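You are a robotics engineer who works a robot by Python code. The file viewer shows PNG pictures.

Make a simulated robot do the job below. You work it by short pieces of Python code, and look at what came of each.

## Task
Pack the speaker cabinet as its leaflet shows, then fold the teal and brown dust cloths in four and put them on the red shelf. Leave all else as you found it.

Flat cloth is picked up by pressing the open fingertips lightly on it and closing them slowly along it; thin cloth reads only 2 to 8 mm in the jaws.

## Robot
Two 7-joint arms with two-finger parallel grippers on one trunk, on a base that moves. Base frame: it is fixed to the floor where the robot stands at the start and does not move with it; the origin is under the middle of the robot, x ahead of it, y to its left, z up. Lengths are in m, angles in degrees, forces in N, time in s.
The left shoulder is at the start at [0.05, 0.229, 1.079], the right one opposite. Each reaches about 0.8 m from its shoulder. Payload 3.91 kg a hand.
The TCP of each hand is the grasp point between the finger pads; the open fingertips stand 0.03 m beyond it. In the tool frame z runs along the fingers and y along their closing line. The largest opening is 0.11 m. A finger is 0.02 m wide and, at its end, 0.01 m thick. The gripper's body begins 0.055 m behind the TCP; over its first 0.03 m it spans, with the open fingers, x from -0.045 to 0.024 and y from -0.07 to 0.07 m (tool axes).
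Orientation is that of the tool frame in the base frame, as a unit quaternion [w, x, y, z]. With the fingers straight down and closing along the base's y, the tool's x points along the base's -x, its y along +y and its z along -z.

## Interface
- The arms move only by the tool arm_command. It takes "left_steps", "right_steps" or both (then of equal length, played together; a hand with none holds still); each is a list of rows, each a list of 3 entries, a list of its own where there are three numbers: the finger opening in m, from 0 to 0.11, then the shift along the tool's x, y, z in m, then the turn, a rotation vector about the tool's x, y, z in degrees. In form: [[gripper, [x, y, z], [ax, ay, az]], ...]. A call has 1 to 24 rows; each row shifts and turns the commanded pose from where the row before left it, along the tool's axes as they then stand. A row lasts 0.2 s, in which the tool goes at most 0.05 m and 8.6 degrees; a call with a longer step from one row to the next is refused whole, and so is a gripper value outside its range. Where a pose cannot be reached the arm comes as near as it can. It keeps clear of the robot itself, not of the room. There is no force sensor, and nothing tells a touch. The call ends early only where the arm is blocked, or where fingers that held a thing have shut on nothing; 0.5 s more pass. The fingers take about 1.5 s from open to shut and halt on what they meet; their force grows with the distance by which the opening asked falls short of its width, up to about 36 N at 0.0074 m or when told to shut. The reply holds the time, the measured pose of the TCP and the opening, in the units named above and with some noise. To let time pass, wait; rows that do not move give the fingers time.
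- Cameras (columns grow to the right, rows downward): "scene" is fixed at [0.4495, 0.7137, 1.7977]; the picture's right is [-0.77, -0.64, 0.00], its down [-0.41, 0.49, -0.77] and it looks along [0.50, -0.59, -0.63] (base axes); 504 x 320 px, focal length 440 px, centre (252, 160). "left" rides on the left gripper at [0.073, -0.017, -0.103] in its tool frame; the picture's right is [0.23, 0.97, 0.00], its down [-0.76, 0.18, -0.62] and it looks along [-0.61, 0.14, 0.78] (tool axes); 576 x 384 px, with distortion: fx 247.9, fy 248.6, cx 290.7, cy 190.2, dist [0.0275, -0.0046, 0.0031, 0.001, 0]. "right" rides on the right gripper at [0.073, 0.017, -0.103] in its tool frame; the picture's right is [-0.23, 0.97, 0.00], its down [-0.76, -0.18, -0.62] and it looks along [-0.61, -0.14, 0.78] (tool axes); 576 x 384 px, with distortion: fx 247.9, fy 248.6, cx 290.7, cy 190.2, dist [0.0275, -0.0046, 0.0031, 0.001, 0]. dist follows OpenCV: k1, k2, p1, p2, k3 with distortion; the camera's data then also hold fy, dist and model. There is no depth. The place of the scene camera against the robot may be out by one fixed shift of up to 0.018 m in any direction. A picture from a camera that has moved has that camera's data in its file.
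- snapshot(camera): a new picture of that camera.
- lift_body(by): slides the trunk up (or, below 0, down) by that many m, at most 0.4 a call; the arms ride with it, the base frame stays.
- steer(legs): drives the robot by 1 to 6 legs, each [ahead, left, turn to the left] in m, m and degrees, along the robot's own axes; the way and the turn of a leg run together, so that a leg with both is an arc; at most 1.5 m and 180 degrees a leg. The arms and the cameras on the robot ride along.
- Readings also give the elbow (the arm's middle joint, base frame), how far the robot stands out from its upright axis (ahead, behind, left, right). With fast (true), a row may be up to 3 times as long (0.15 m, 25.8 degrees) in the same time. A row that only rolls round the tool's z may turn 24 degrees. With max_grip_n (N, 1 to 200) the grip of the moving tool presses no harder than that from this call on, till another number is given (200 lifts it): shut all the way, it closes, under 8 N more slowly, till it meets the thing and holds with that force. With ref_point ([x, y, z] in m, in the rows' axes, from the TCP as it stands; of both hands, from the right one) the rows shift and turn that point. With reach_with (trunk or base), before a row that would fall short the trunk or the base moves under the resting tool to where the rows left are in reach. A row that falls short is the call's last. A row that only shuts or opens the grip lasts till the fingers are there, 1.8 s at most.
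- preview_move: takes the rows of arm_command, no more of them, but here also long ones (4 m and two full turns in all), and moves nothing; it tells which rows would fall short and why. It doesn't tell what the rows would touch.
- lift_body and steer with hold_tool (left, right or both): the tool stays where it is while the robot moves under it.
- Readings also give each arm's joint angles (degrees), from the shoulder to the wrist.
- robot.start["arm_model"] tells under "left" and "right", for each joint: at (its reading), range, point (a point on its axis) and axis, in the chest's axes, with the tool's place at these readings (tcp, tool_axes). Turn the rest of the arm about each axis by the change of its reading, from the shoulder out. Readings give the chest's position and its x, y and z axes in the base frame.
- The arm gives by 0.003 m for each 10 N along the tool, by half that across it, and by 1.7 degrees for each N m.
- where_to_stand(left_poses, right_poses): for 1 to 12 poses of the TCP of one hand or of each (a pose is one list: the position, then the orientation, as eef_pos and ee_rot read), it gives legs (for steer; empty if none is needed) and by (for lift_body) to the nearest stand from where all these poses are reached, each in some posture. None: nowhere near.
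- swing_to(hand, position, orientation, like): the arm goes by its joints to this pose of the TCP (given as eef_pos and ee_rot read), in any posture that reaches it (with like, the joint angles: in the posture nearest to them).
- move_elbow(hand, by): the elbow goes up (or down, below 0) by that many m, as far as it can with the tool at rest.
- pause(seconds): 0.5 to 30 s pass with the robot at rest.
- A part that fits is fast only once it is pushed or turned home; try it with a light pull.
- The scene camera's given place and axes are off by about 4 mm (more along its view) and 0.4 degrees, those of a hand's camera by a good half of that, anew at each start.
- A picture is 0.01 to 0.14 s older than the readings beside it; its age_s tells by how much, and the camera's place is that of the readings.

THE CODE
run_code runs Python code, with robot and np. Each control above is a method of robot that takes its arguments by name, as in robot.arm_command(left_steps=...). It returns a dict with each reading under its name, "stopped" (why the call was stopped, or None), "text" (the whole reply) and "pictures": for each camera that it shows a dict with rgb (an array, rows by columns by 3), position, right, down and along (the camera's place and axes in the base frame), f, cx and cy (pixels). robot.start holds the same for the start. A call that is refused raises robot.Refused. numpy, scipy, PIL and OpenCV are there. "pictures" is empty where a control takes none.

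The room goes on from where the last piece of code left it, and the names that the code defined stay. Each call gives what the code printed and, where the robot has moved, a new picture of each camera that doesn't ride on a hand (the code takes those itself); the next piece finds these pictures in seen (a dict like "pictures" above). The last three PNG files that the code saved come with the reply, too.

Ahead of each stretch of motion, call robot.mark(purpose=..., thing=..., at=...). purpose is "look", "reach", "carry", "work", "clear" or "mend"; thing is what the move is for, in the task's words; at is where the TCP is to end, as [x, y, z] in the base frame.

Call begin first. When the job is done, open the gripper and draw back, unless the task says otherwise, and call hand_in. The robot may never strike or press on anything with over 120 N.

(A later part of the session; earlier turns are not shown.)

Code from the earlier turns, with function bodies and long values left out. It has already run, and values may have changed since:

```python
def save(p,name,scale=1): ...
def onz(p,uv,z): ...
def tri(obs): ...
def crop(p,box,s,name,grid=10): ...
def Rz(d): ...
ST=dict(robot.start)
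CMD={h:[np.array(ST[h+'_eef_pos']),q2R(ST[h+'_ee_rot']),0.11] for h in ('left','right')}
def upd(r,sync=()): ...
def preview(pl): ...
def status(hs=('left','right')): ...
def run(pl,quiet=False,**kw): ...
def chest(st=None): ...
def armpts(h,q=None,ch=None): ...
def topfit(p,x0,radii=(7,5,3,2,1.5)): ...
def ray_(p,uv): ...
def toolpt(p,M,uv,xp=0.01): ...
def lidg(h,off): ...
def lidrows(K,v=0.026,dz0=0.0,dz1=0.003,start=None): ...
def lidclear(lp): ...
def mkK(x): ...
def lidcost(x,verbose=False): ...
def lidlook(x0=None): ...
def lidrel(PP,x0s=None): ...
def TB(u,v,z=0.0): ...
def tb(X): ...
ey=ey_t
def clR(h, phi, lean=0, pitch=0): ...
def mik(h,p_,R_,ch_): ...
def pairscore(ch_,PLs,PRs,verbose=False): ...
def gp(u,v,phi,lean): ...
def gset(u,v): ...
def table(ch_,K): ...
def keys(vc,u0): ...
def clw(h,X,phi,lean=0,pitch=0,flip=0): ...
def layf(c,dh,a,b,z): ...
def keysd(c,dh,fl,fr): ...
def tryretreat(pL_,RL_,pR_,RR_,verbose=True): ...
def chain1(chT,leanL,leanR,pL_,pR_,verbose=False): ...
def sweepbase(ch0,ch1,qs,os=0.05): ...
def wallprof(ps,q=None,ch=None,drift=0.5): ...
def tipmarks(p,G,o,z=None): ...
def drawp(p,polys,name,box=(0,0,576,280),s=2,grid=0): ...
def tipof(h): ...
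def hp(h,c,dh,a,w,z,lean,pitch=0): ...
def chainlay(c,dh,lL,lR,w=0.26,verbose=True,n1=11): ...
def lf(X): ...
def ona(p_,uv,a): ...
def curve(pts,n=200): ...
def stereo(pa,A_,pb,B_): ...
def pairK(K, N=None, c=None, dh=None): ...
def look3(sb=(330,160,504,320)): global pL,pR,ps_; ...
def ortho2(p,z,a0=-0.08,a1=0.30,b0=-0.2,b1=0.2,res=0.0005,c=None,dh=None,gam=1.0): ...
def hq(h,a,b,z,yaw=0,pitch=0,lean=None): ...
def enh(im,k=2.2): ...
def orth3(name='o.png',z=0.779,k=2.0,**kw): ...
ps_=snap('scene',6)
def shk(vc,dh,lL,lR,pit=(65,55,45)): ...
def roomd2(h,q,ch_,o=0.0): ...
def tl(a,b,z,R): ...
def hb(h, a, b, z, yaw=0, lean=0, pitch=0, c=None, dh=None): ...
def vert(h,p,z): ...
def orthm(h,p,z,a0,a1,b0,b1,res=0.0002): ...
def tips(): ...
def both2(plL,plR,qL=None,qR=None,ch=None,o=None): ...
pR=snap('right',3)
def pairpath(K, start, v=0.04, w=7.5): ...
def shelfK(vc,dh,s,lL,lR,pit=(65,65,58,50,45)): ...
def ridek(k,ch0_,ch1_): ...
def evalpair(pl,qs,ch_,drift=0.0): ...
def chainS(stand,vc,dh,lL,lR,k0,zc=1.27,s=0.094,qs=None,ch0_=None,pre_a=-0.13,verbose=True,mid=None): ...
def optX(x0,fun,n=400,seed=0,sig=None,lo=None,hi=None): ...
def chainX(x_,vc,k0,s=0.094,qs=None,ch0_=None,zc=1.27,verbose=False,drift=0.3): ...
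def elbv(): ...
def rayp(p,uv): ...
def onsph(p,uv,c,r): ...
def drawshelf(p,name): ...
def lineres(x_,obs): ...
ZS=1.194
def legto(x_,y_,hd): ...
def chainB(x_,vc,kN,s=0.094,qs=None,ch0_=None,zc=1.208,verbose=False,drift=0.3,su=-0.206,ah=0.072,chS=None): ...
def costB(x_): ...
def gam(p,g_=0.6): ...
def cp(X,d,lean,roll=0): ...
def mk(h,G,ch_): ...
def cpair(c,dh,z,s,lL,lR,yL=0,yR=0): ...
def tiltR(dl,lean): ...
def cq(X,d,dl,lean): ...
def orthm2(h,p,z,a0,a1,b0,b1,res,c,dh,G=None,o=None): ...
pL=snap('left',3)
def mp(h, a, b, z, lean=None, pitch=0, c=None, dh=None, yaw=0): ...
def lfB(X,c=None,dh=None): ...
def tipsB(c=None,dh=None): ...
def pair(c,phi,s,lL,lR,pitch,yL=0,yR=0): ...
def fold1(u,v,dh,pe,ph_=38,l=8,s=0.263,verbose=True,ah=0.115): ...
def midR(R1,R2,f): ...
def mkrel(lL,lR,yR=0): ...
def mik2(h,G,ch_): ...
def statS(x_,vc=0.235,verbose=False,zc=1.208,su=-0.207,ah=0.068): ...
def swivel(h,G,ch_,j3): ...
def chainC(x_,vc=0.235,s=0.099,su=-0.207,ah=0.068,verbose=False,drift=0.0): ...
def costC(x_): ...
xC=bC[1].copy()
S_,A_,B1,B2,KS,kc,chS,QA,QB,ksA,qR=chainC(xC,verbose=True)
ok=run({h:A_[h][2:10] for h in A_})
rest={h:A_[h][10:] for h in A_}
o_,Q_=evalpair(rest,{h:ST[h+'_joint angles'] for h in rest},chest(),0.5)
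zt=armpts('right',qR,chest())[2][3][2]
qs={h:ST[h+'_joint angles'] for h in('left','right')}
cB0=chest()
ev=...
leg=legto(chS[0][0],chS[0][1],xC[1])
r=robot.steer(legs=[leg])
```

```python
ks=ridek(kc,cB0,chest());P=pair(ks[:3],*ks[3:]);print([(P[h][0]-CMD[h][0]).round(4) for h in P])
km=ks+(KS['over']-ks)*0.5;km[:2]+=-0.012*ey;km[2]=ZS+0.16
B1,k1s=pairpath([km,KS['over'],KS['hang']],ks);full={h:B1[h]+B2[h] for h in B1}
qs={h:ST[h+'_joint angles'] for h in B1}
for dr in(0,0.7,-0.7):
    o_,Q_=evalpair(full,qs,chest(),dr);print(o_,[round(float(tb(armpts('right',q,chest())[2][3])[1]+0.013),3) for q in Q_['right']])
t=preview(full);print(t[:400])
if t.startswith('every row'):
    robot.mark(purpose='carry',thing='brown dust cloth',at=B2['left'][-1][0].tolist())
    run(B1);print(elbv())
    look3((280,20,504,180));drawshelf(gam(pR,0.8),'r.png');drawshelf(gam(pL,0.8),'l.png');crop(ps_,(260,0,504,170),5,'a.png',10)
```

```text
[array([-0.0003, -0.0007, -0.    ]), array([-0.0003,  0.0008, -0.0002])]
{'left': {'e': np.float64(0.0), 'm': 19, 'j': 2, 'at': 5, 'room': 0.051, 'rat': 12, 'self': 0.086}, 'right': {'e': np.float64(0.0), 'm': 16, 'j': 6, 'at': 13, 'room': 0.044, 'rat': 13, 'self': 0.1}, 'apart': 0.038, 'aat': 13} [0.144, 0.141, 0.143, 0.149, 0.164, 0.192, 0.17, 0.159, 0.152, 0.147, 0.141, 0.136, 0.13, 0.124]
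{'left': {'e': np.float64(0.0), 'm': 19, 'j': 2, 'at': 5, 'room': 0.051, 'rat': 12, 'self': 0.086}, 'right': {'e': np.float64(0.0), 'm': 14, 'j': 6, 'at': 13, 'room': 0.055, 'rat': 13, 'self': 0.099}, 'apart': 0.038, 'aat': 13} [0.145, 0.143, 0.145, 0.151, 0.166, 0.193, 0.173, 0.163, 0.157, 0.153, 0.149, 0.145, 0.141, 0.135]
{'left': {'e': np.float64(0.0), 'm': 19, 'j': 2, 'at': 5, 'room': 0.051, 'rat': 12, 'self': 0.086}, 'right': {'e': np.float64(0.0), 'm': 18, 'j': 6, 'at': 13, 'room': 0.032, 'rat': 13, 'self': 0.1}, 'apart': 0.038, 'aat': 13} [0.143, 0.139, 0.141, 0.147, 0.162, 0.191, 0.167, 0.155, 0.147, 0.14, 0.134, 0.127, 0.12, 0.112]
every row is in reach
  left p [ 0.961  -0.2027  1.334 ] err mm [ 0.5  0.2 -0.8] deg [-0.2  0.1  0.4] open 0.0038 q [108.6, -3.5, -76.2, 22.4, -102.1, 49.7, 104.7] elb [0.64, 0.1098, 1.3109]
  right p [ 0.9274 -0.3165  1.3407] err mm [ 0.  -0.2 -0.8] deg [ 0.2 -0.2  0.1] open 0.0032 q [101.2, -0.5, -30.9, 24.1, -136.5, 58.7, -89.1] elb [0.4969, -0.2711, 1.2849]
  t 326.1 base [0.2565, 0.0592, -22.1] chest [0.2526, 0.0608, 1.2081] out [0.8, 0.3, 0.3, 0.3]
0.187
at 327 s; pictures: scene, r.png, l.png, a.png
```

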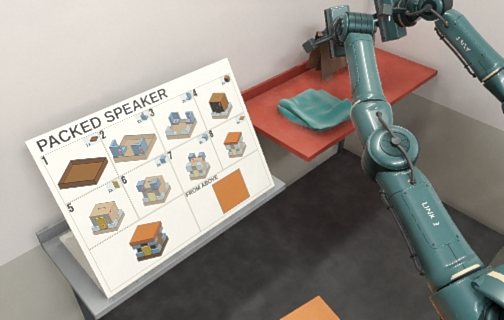

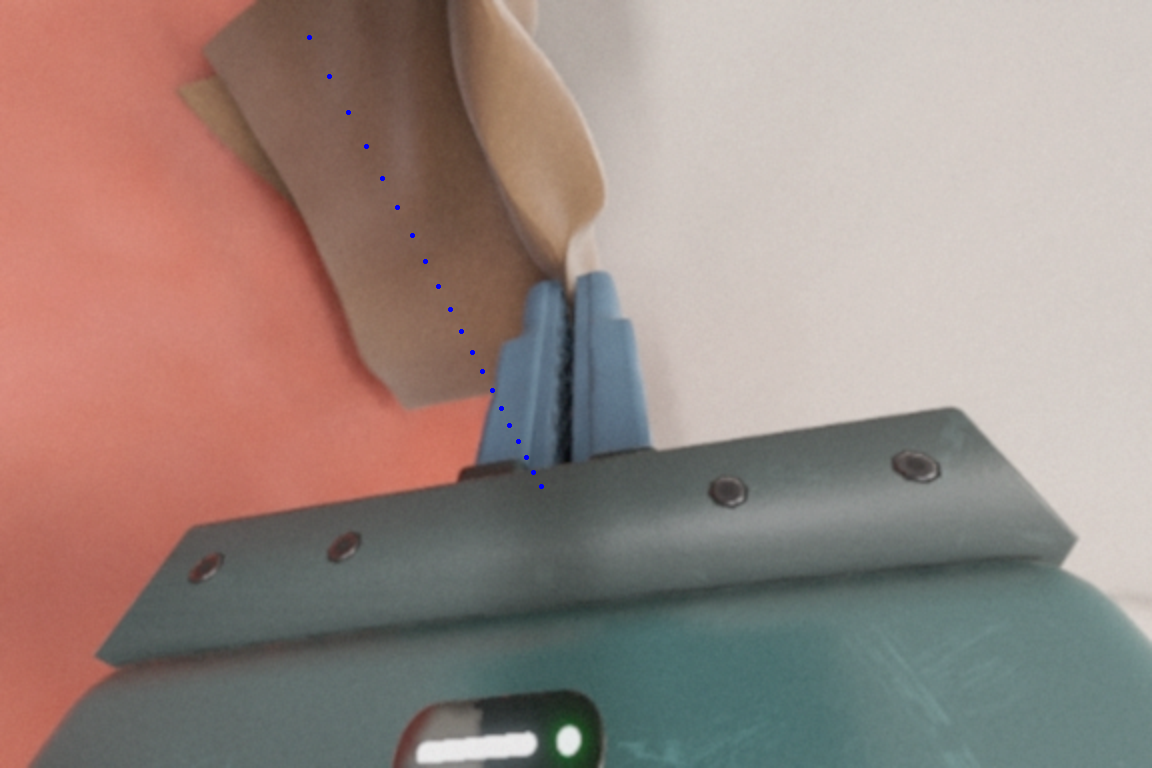

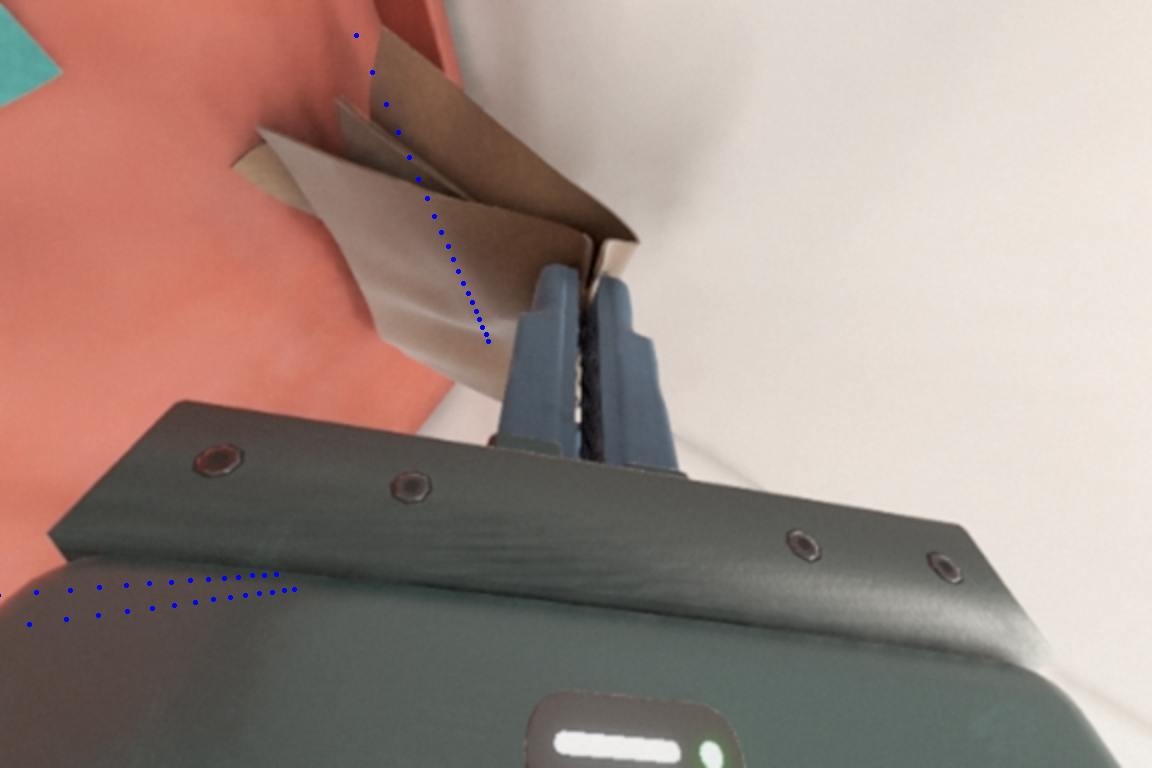

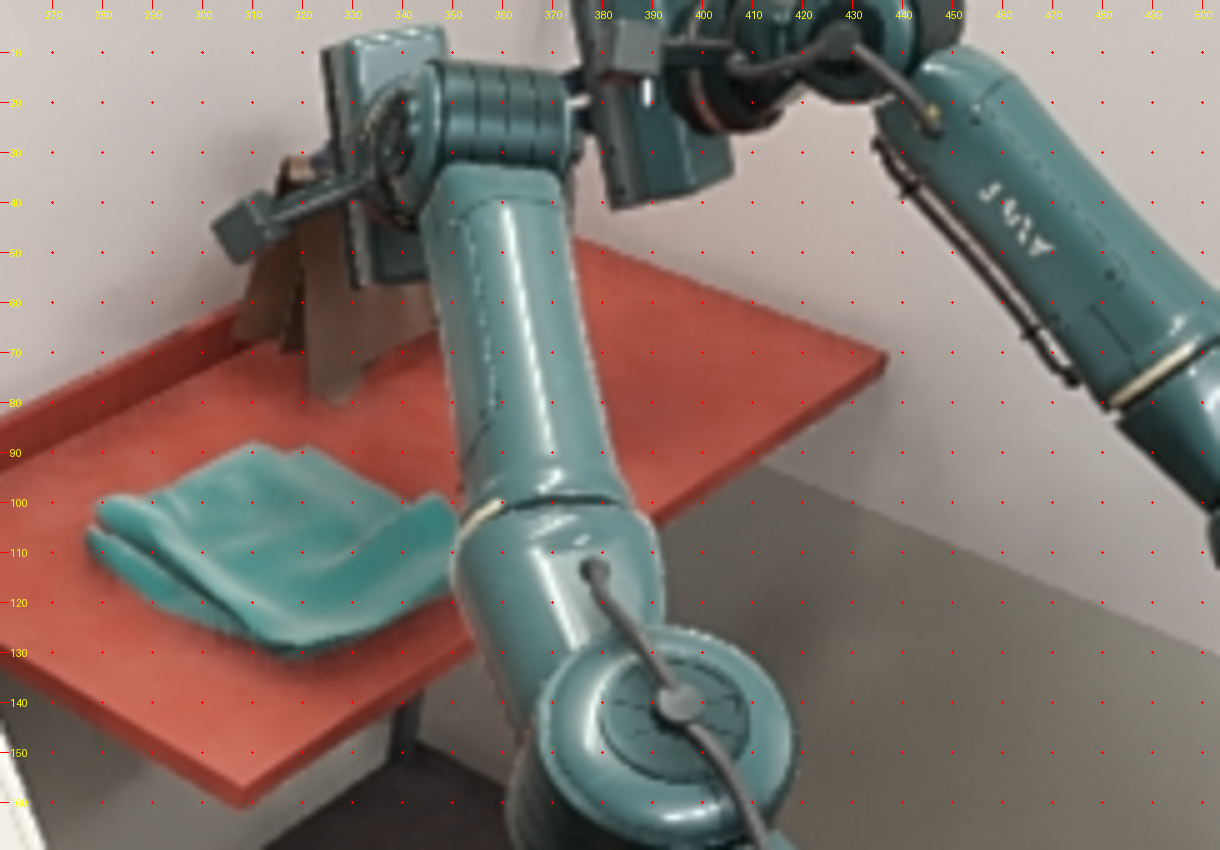

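```python
import inspect
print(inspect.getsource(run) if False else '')
for h in B2:
    print(h)
    for r_ in B2[h]:
        print('  ',r_)
print({k:np.round(v,3) for k,v in KS.items()})
print(elbv())
try:
    look3(None)
except Exception as e:
    print('err',e)
```

```text
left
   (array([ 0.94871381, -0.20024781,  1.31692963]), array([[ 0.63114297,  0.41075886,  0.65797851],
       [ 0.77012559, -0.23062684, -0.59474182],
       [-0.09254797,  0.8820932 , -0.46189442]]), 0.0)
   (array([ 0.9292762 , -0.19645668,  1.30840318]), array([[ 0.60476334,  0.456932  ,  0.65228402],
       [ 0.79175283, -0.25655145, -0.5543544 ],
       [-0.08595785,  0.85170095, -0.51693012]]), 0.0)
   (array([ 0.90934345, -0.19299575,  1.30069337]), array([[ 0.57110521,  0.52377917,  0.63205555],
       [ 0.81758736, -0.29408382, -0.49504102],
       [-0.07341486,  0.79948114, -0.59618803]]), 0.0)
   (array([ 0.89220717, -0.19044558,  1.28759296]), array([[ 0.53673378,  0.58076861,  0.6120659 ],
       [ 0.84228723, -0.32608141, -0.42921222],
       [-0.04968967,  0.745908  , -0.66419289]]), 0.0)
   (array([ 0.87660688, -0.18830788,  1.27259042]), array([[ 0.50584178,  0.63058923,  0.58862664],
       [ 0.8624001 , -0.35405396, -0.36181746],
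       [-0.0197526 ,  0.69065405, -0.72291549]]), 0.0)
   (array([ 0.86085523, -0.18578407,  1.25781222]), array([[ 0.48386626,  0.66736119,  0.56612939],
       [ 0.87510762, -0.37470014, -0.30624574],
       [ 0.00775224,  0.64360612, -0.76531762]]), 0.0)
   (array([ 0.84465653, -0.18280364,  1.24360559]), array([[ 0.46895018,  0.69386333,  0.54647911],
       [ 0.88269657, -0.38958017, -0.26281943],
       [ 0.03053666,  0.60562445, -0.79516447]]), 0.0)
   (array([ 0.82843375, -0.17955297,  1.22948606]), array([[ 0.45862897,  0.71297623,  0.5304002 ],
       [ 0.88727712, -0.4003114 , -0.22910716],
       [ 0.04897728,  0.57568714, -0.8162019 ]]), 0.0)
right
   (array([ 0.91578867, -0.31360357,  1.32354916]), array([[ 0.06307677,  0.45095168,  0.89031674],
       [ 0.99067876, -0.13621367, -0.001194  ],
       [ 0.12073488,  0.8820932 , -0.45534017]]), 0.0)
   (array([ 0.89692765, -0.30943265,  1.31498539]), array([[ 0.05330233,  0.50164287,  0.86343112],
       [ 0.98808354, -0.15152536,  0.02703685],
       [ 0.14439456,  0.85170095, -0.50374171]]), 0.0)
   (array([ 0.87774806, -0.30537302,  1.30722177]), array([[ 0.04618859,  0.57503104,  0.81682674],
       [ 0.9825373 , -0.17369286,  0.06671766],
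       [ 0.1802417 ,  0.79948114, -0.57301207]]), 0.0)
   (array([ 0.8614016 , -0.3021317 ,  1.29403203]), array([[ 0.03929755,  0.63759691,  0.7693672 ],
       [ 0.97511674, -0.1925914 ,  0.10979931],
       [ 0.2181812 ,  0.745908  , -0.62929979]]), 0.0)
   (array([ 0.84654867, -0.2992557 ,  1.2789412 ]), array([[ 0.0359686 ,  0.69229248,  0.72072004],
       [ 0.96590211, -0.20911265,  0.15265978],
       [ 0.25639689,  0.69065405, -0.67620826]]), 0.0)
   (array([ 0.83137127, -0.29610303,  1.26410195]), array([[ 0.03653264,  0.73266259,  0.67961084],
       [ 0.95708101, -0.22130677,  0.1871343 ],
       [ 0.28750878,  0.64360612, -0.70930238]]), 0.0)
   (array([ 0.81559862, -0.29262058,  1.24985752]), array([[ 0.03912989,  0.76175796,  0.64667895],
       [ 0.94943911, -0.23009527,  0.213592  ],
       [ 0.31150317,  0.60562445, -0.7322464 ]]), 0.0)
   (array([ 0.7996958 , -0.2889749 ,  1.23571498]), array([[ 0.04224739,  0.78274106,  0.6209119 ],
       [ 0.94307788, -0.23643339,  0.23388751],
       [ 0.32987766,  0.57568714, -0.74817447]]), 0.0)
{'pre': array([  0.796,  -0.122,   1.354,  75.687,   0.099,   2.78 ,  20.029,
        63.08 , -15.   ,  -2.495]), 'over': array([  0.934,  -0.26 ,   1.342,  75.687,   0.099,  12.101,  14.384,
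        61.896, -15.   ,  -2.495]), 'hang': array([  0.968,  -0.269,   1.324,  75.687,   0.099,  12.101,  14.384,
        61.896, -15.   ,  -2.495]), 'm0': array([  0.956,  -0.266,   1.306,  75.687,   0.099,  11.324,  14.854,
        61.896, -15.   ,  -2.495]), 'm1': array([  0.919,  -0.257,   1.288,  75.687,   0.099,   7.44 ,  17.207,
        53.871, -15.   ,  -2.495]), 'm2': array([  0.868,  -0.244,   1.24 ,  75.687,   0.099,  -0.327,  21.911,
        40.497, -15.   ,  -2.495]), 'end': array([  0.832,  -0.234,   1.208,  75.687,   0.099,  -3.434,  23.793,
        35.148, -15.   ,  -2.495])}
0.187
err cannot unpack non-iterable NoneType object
at 328 s; pictures: l.png, r.png
```

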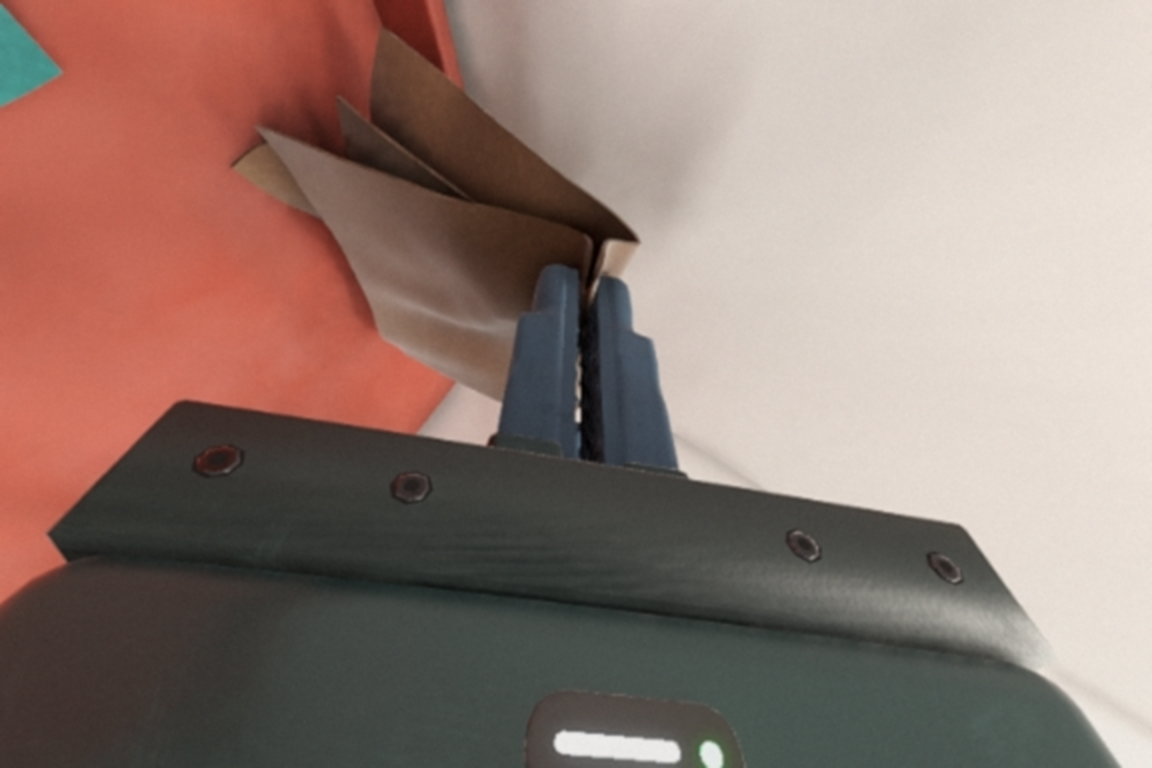

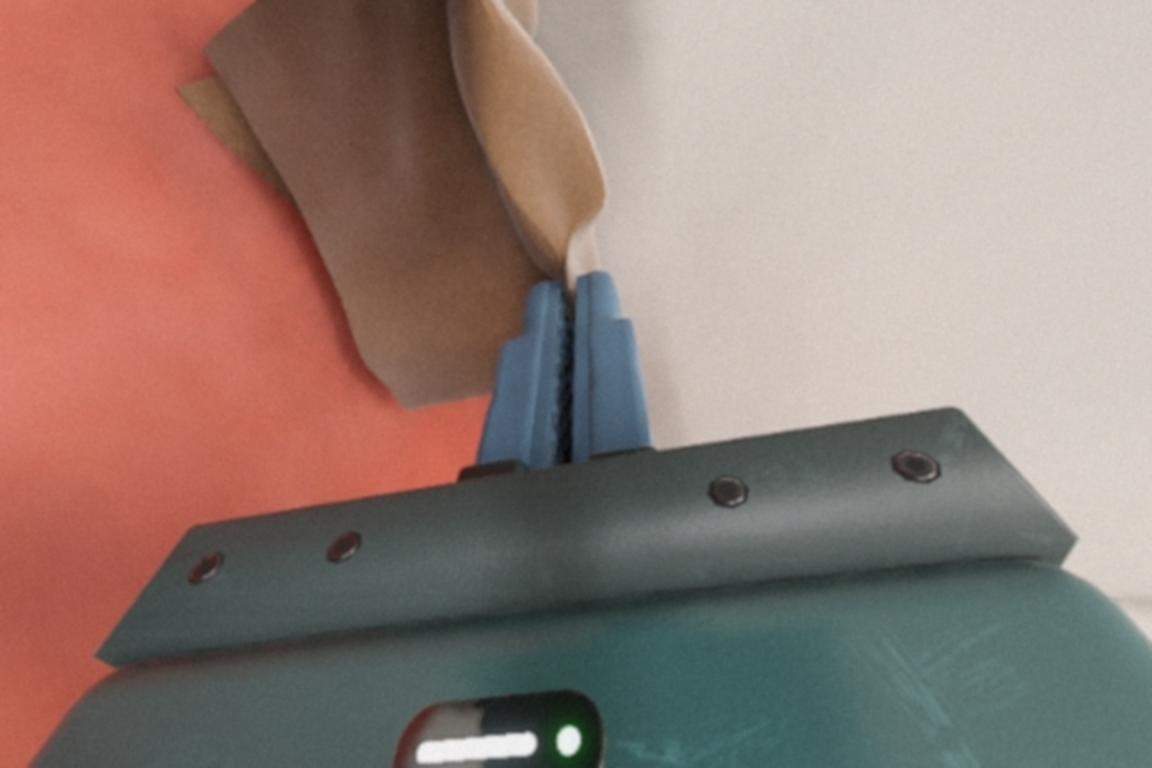

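```python
import inspect
ps_=robot.snapshot(camera='scene')['pictures']['scene']
from PIL import Image
Image.fromarray(ps_['rgb']).resize((1512,960),Image.LANCZOS).save('s.png')
for h in ('left','right'):
    print(h, tb(tipof(h)) if True else '')
```

```text
left [0.54441073 0.2740951  1.321     ]
right [0.52864425 0.17634922 1.32779051]
at 328 s; pictures: s.png
```

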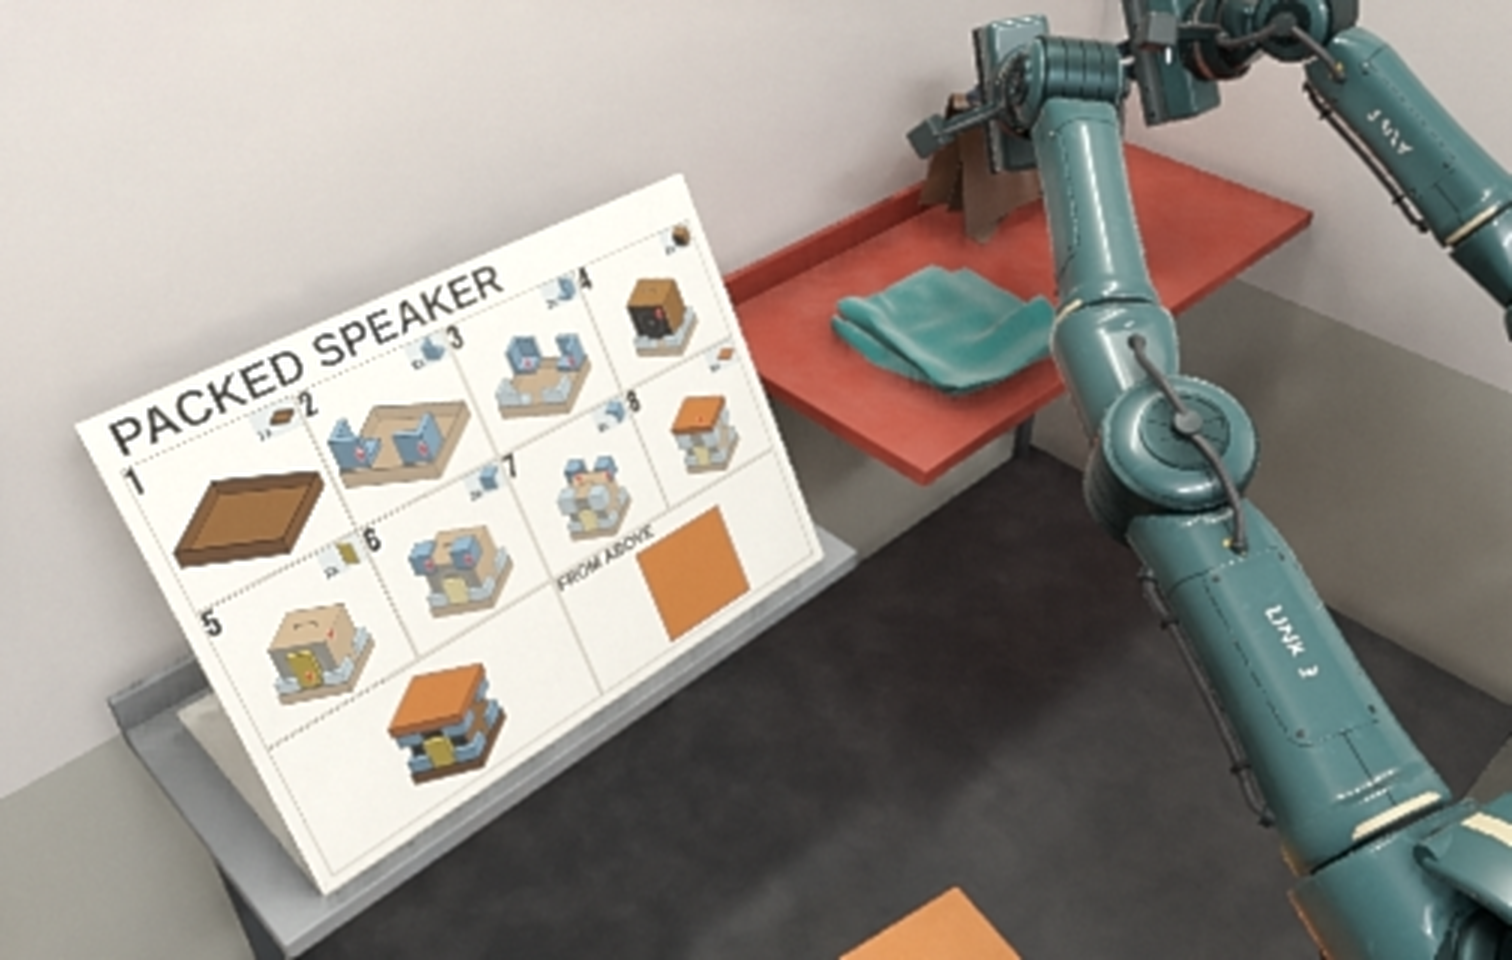

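```python
look3()
def T(a,b):
    r=tri([(pL,(a[0]/2,a[1]/2)),(pR,(b[0]/2,b[1]/2))])
    return r
for n,a,b in (('inner',(232,165),(177,88)),('near L',(257,127),(206,48)),('mid hem',(379,335),(358,362))):
    r=T(a,b); print(n,r, tb(r[0] if isinstance(r,tuple) else r))
for n,uv in (('c2',(338,97)),('c3',(382,28))):
    print(n,[np.round(tb(onz(pL,(uv[0]/2,uv[1]/2),z)),3) for z in (ZS,ZS+0.01,ZS+0.02)])
print('near R',[np.round(tb(onz(pR,(405/2,408/2),z)),3) for z in (ZS,ZS+0.01,ZS+0.02)])
```

```text
inner (array([ 0.9625775 , -0.22482391,  1.19312728]), [array([ 3.1, -0.6]), array([-3.3,  0.1])]) [0.52747996 0.26850688 1.19312728]
near L (array([ 0.97684156, -0.21796929,  1.19902286]), [array([ 4.1, -0.7]), array([-4.1,  0.1])]) [0.54094842 0.27681494 1.19902286]
mid hem (array([ 0.94422276, -0.33453571,  1.20684913]), [array([ 0.8, -0.3]), array([-1. ,  0.3])]) [0.52070646 0.1574775  1.20684913]
c2 [array([0.572, 0.263, 1.194]), array([0.567, 0.271, 1.204]), array([0.562, 0.28 , 1.214])]
c3 [array([0.602, 0.271, 1.194]), array([0.595, 0.279, 1.204]), array([0.588, 0.287, 1.214])]
near R [array([0.535, 0.118, 1.194]), array([0.53 , 0.123, 1.204]), array([0.525, 0.129, 1.214])]
at 328 s; pictures: l.png, r.png, a.png
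```

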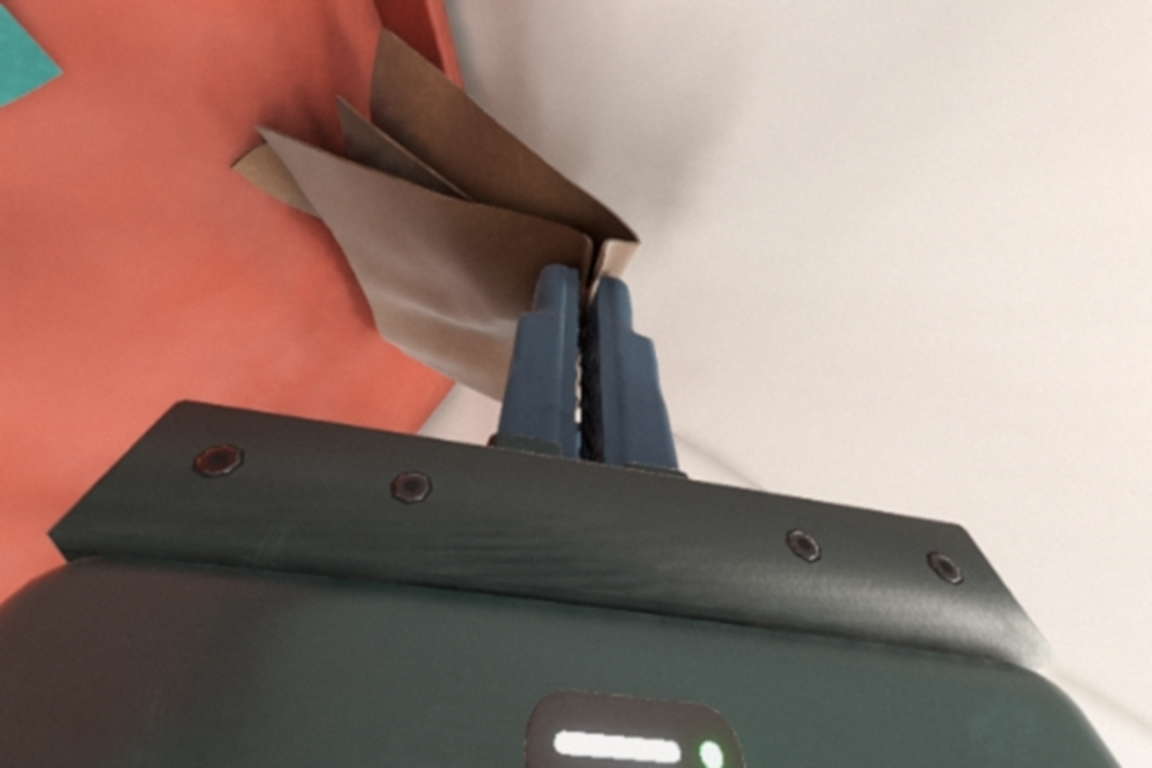

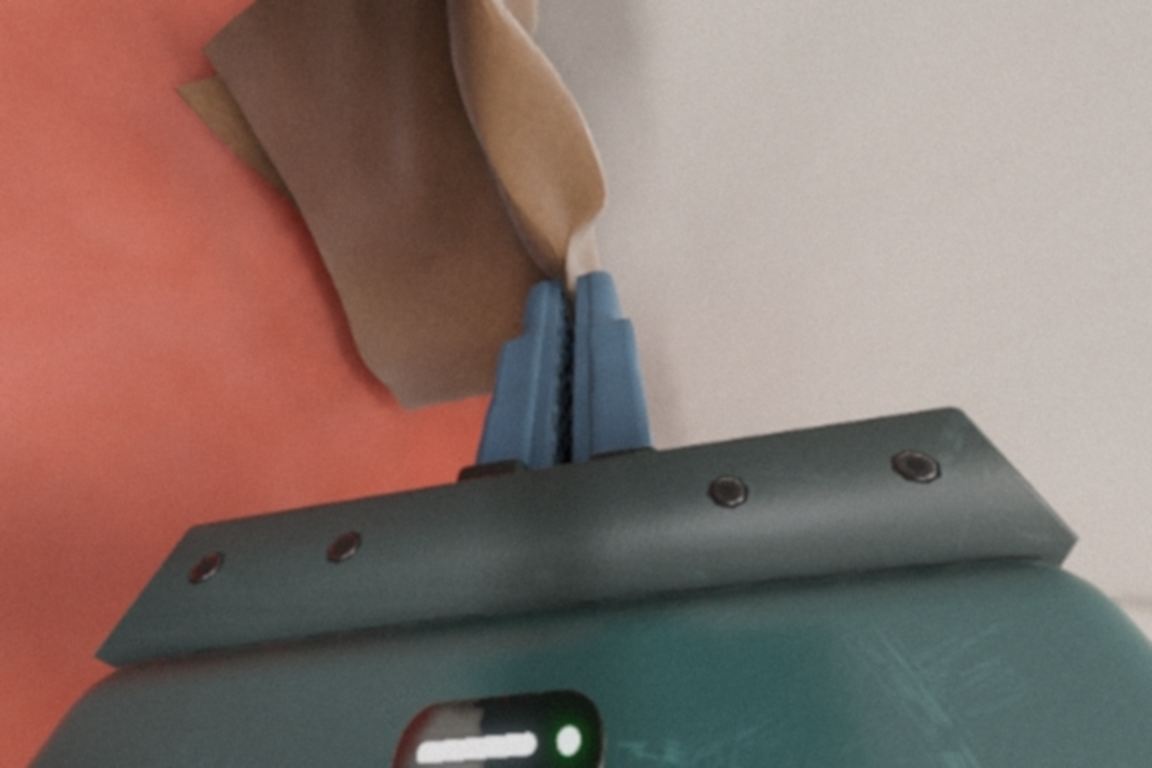

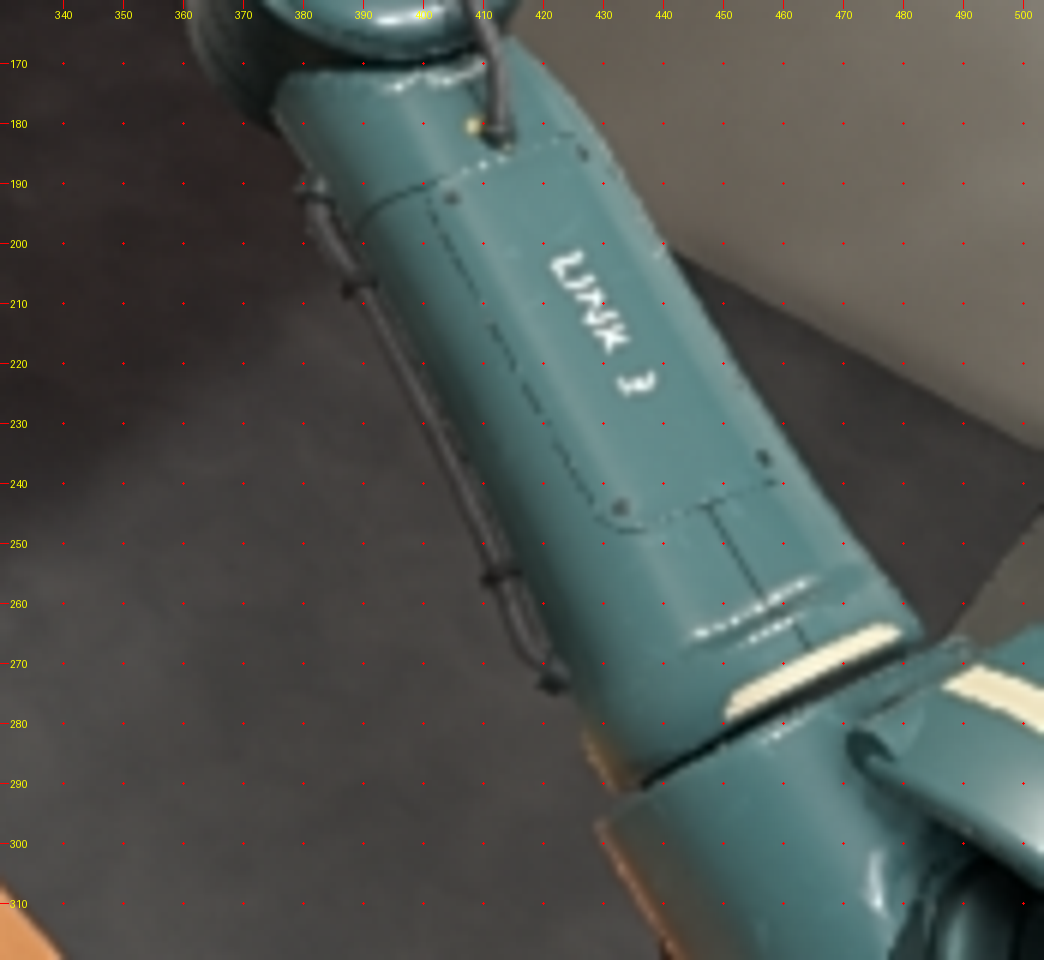

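```python
import dis,io,contextlib
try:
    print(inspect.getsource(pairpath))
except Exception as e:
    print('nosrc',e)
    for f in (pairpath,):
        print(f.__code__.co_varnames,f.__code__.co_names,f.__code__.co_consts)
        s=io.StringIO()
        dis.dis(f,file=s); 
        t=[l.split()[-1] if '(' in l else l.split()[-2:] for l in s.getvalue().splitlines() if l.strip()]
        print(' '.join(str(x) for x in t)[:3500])
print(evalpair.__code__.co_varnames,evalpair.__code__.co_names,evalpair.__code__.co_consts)
print({k:np.round(tb(v[:3]),3) for k,v in KS.items()})
print(ST.keys() if hasattr(ST,'keys') else type(ST))
```

```text
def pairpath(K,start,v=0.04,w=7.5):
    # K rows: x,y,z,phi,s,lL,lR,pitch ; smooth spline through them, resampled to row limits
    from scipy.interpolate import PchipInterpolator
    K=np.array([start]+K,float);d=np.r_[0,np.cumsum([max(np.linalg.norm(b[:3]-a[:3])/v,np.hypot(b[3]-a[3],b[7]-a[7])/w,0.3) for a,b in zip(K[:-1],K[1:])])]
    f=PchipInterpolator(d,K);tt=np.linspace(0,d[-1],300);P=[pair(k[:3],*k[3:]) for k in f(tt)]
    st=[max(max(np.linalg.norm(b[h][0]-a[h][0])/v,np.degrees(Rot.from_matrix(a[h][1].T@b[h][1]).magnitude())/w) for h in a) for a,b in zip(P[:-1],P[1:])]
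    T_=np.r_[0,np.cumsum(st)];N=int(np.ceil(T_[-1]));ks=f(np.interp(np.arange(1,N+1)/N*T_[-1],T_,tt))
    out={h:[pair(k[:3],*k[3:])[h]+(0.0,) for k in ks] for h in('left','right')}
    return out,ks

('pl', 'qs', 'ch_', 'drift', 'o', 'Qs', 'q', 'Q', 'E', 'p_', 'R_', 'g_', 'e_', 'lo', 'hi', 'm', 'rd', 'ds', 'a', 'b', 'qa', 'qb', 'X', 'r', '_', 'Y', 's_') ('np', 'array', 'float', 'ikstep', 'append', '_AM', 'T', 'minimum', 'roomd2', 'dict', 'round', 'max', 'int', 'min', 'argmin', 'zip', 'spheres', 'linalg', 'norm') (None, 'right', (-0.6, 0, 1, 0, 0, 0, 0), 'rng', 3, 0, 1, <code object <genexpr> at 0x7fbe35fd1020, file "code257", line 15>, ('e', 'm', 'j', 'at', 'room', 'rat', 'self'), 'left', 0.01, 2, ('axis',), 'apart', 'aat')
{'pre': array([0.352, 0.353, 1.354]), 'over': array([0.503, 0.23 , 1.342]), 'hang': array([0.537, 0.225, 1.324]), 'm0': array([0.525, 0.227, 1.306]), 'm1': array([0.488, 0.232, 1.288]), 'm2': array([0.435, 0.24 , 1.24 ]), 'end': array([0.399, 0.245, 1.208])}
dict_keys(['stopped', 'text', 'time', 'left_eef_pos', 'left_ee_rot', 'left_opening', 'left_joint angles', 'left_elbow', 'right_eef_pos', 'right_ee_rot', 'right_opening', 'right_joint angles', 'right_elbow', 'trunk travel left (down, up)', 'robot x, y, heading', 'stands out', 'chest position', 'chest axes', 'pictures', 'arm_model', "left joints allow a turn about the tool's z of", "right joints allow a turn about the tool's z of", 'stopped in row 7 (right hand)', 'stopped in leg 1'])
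at 328 s; pictures: none, as the robot has not moved
```

```python
du=(KS['hang'][:3]-KS['end'][:3]).copy(); du[2]=0; du/=np.linalg.norm(du)
def kk(key,d=0,z=None,mix=None):
    k=KS[key].copy()
    if mix is not None: k=(1-mix[1])*k+mix[1]*KS[mix[0]]
    k[:3]+=du*d
    if z is not None: k[2]=z
    return k
a0=kk('hang',0.0,1.340)
a1=kk('hang',-0.016,1.328,None); a1[5:8]=KS['m0'][5:8]
a2=kk('m0',-0.020,1.304); a2[5:8]=0.5*(KS['m0'][5:8]+KS['m1'][5:8])
m1=kk('m1',-0.003,1.283); m2=kk('m2',-0.004,1.238); en=kk('end',-0.005)
B3,ks3=pairpath([a0,a1,a2,m1,m2,en],KS['hang'],v=0.024)
for k in ks3: print(np.round(tb(k[:3]),3),np.round(k[5:8],1))
qs={h:np.array(ST[h+'_joint angles']) for h in('left','right')}
o=evalpair(B3,qs,chest())
print(o[0] if isinstance(o,tuple) else o)
print(preview(B3))
```

```text
[0.532 0.226 1.336] [11.9 14.5 61.9]
[0.516 0.228 1.321] [10.8 15.2 61.2]
[0.503 0.23  1.301] [ 9.1 16.2 57.3]
[0.486 0.233 1.284] [ 7.6 17.1 54.1]
[0.468 0.235 1.268] [ 5.1 18.6 49.6]
[0.449 0.238 1.252] [ 2.  20.5 44.5]
[0.43  0.241 1.237] [-0.4 22.  40.3]
[0.412 0.243 1.222] [-2.1 23.  37.4]
[0.394 0.246 1.208] [-3.4 23.8 35.1]
{'left': {'e': np.float64(0.0), 'm': 19, 'j': 2, 'at': 0, 'room': 0.052, 'rat': 6, 'self': 0.085}, 'right': {'e': np.float64(0.0), 'm': 17, 'j': 6, 'at': 8, 'room': 0.03, 'rat': 8, 'self': 0.1}, 'apart': 0.038, 'aat': 8}
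every row is in reach
at 328 s; pictures: scene
```

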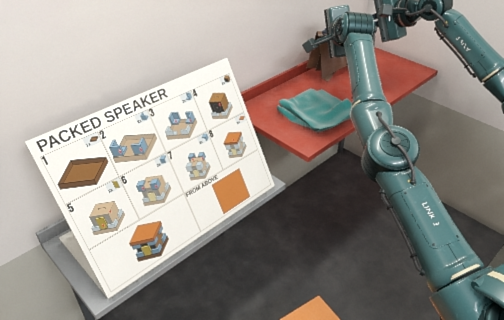

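```python
a0=kk('hang',0.005,1.342)
a1=kk('hang',-0.007,1.334); a1[5:8]=0.5*(KS['hang'][5:8]+KS['m0'][5:8])
a2=kk('hang',-0.020,1.316); a2[5:8]=0.8*KS['m0'][5:8]+0.2*KS['m1'][5:8]
rest,ks3=pairpath([m1,m2,en],a2,v=0.024)
B3={h:[pair(k[:3],*k[3:])[h]+(0.0,) for k in (a0,a1,a2)]+rest[h] for h in ('left','right')}
for k in [a0,a1,a2]+list(ks3): print(np.round(tb(k[:3]),3),np.round(k[5:8],1))
o=evalpair(B3,qs,chest()); print(o[0] if isinstance(o,tuple) else o)
pv=preview(B3); print(pv)
assert 'every row is in reach' in str(pv)
robot.mark(purpose='carry',thing='brown dust cloth',at=[float(x) for x in B3['left'][-1][0]])
run({h:B3[h][:5] for h in B3})
print(elbv())
look3((290,10,420,100))
```

```text
[0.542 0.224 1.342] [12.1 14.4 61.9]
[0.53  0.226 1.334] [11.7 14.6 61.9]
[0.517 0.228 1.316] [10.5 15.3 60.3]
[0.501 0.23  1.299] [ 9.2 16.2 57.3]
[0.485 0.233 1.283] [ 7.4 17.2 53.8]
[0.467 0.235 1.267] [ 4.9 18.8 49.3]
[0.448 0.238 1.252] [ 1.9 20.6 44.2]
[0.43  0.241 1.237] [-0.5 22.  40.2]
[0.412 0.243 1.222] [-2.2 23.  37.3]
[0.394 0.246 1.208] [-3.4 23.8 35.1]
{'left': {'e': np.float64(0.005), 'm': 11, 'j': 4, 'at': 0, 'room': 0.052, 'rat': 7, 'self': 0.076}, 'right': {'e': np.float64(0.005), 'm': 8, 'j': 4, 'at': 0, 'room': 0.029, 'rat': 9, 'self': 0.087}, 'apart': 0.038, 'aat': 9}
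left hand would fall short: row 1 (row 1: the arm is stretched; short by 0.01 m and 0.0 degrees; another posture of the arm reaches the last pose; with reach_with the robot looks for a place from which the rows are in reach)
right hand would fall short: row 1 (row 1: the arm is stretched; short by 0.008 m and 0.0 degrees; another posture of the arm reaches the last pose; with reach_with the robot looks for a place from which the rows are in reach)
Traceback (most recent call last):
  File "code325", line 9, in <module>
    assert 'every row is in reach' in str(pv)
           ^^^^^^^^^^^^^^^^^^^^^^^^^^^^^^^^^^
AssertionError
at 328 s; pictures: scene
```

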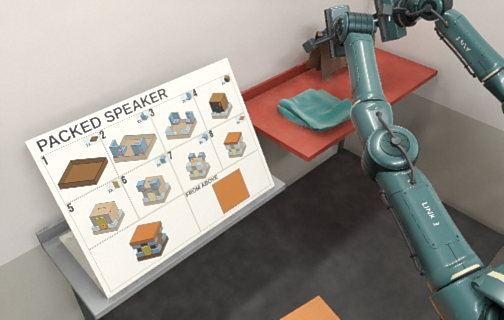

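```python
a0=kk('hang',-0.002,1.341); a0[7]=65
a1=kk('hang',-0.010,1.334); a1[5:7]=0.5*(KS['hang'][5:7]+KS['m0'][5:7]); a1[7]=63.5
a2=kk('hang',-0.021,1.316); a2[5:8]=0.8*KS['m0'][5:8]+0.2*KS['m1'][5:8]
rest,ks3=pairpath([m1,m2,en],a2,v=0.024)
B3={h:[pair(k[:3],*k[3:])[h]+(0.0,) for k in (a0,a1,a2)]+rest[h] for h in ('left','right')}
o=evalpair(B3,qs,chest()); print(o[0] if isinstance(o,tuple) else o)
pv=preview(B3); print(pv)
assert 'every row is in reach' in str(pv)
robot.mark(purpose='carry',thing='brown dust cloth',at=[float(x) for x in B3['left'][-1][0]])
run({h:B3[h][:5] for h in B3})
print(elbv())
look3((290,10,420,100))
```

```text
{'left': {'e': np.float64(0.0), 'm': 21, 'j': 2, 'at': 0, 'room': 0.052, 'rat': 7, 'self': 0.091}, 'right': {'e': np.float64(0.0), 'm': 17, 'j': 6, 'at': 9, 'room': 0.03, 'rat': 9, 'self': 0.104}, 'apart': 0.038, 'aat': 9}
every row is in reach
  left p [ 0.9096 -0.1933  1.2969] err mm [ 0.6 -0.6 -0.1] deg [ 0.  -0.2  0. ] open 0.0038 q [108.5, 5.9, -82.9, 48.7, -108.3, 61.1, 126.9] elb [0.6619, 0.1561, 1.3091]
  right p [ 0.877  -0.3058  1.3035] err mm [-0.3 -0.7 -0.1] deg [-0.   0.1  0.2] open 0.0032 q [88.8, 7.0, -28.5, 51.9, -137.2, 77.1, -79.6] elb [0.4892, -0.3119, 1.2189]
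  t 329.9 base [0.2565, 0.0592, -22.1] chest [0.2526, 0.0608, 1.2081] out [0.75, 0.3, 0.31, 0.32]
0.145
at 330 s; pictures: scene, l.png, r.png, a.png
```

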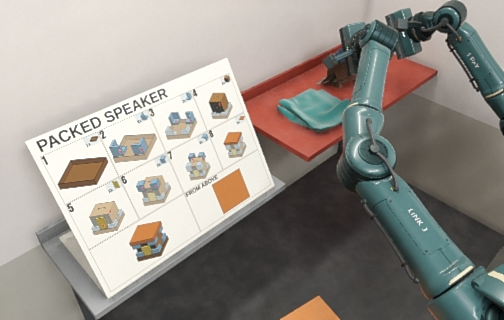

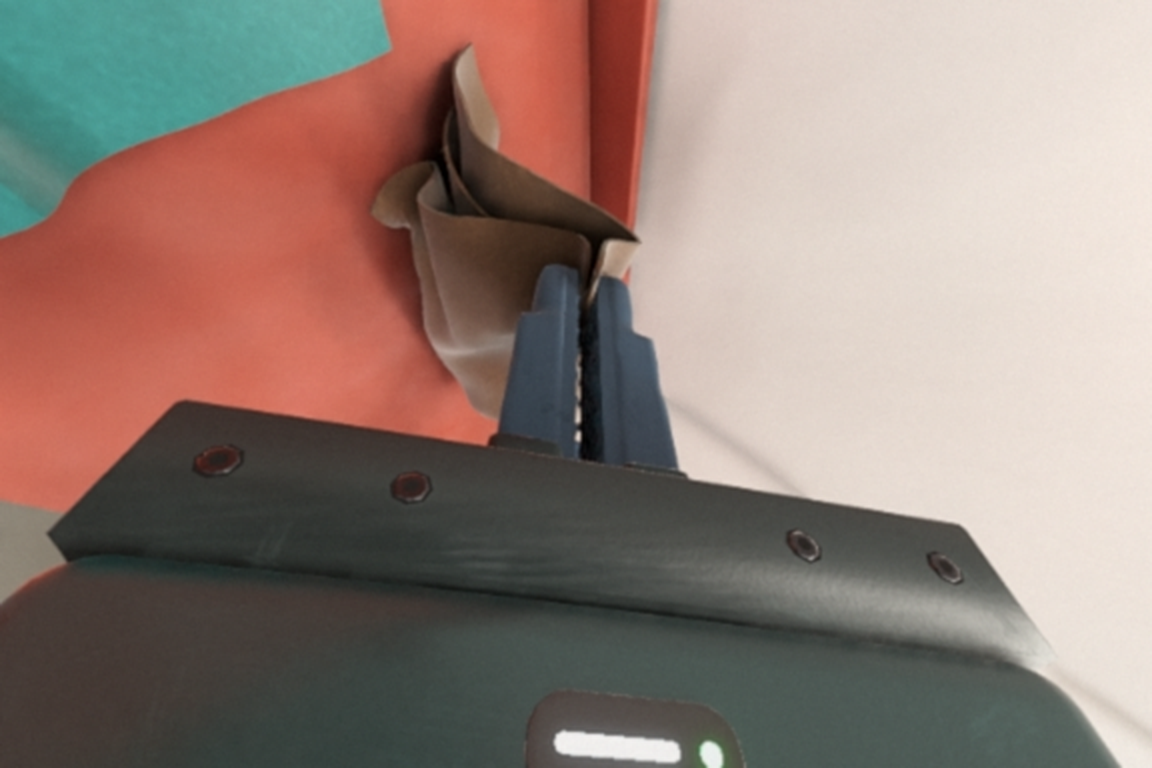

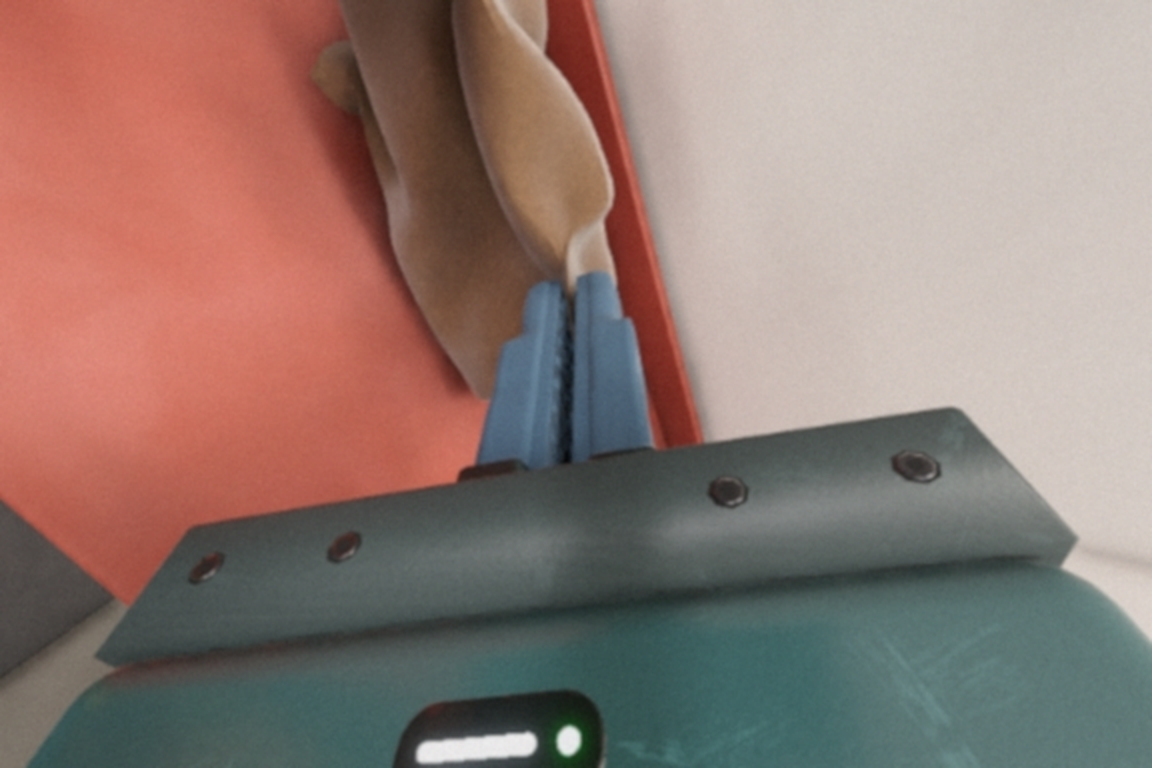

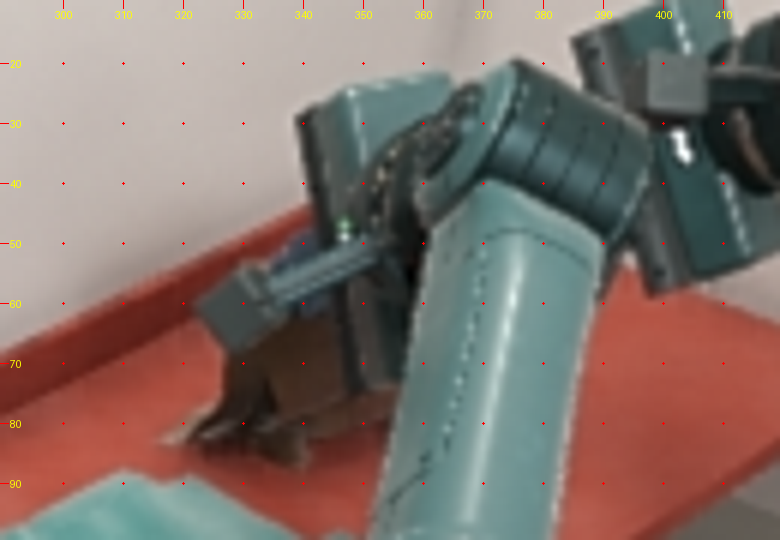

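```python
def big(p,box,sc,name,g=0.7):
    im=Image.fromarray((255*(p['rgb']/255.)**g).astype(np.uint8)).crop(box)
    im.resize((im.width*sc,im.height*sc),Image.BICUBIC).save(name)
big(pL,(165,10,335,220),5,'l.png')
big(pR,(140,0,320,210),5,'r.png')
r=T((372,210),(311,74)); print(r,tb(r[0]))
for n,uv in (('far corner',(470,44)),('inner',(372,210)),('x',(430,160)),('far hem',(498,140))):
    print(n,[np.round(tb(onz(pL,(uv[0]/2,uv[1]/2),z)),3) for z in (ZS,ZS+0.01,ZS+0.02)])
print('near R',[np.round(tb(onz(pR,(480/2,398/2),z)),3) for z in (ZS,ZS+0.01,ZS+0.02)])
print([np.round(tb(tipof(h)),3) for h in('left','right')])
```

```text
(array([ 0.91869093, -0.21754918,  1.19200625]), [array([ 2.4, -0.5]), array([-2.6,  0.4])]) [0.48307309 0.27115436 1.19200625]
far corner [array([0.539, 0.302, 1.194]), array([0.531, 0.309, 1.204]), array([0.523, 0.317, 1.214])]
inner [array([0.481, 0.274, 1.194]), array([0.477, 0.283, 1.204]), array([0.474, 0.292, 1.214])]
x [array([0.509, 0.276, 1.194]), array([0.504, 0.285, 1.204]), array([0.498, 0.294, 1.214])]
far hem [array([0.542, 0.263, 1.194]), array([0.534, 0.273, 1.204]), array([0.526, 0.283, 1.214])]
near R [array([0.483, 0.131, 1.194]), array([0.478, 0.137, 1.204]), array([0.472, 0.142, 1.214])]
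[array([0.491, 0.282, 1.279]), array([0.475, 0.184, 1.287])]
at 330 s; pictures: l.png, r.png
```

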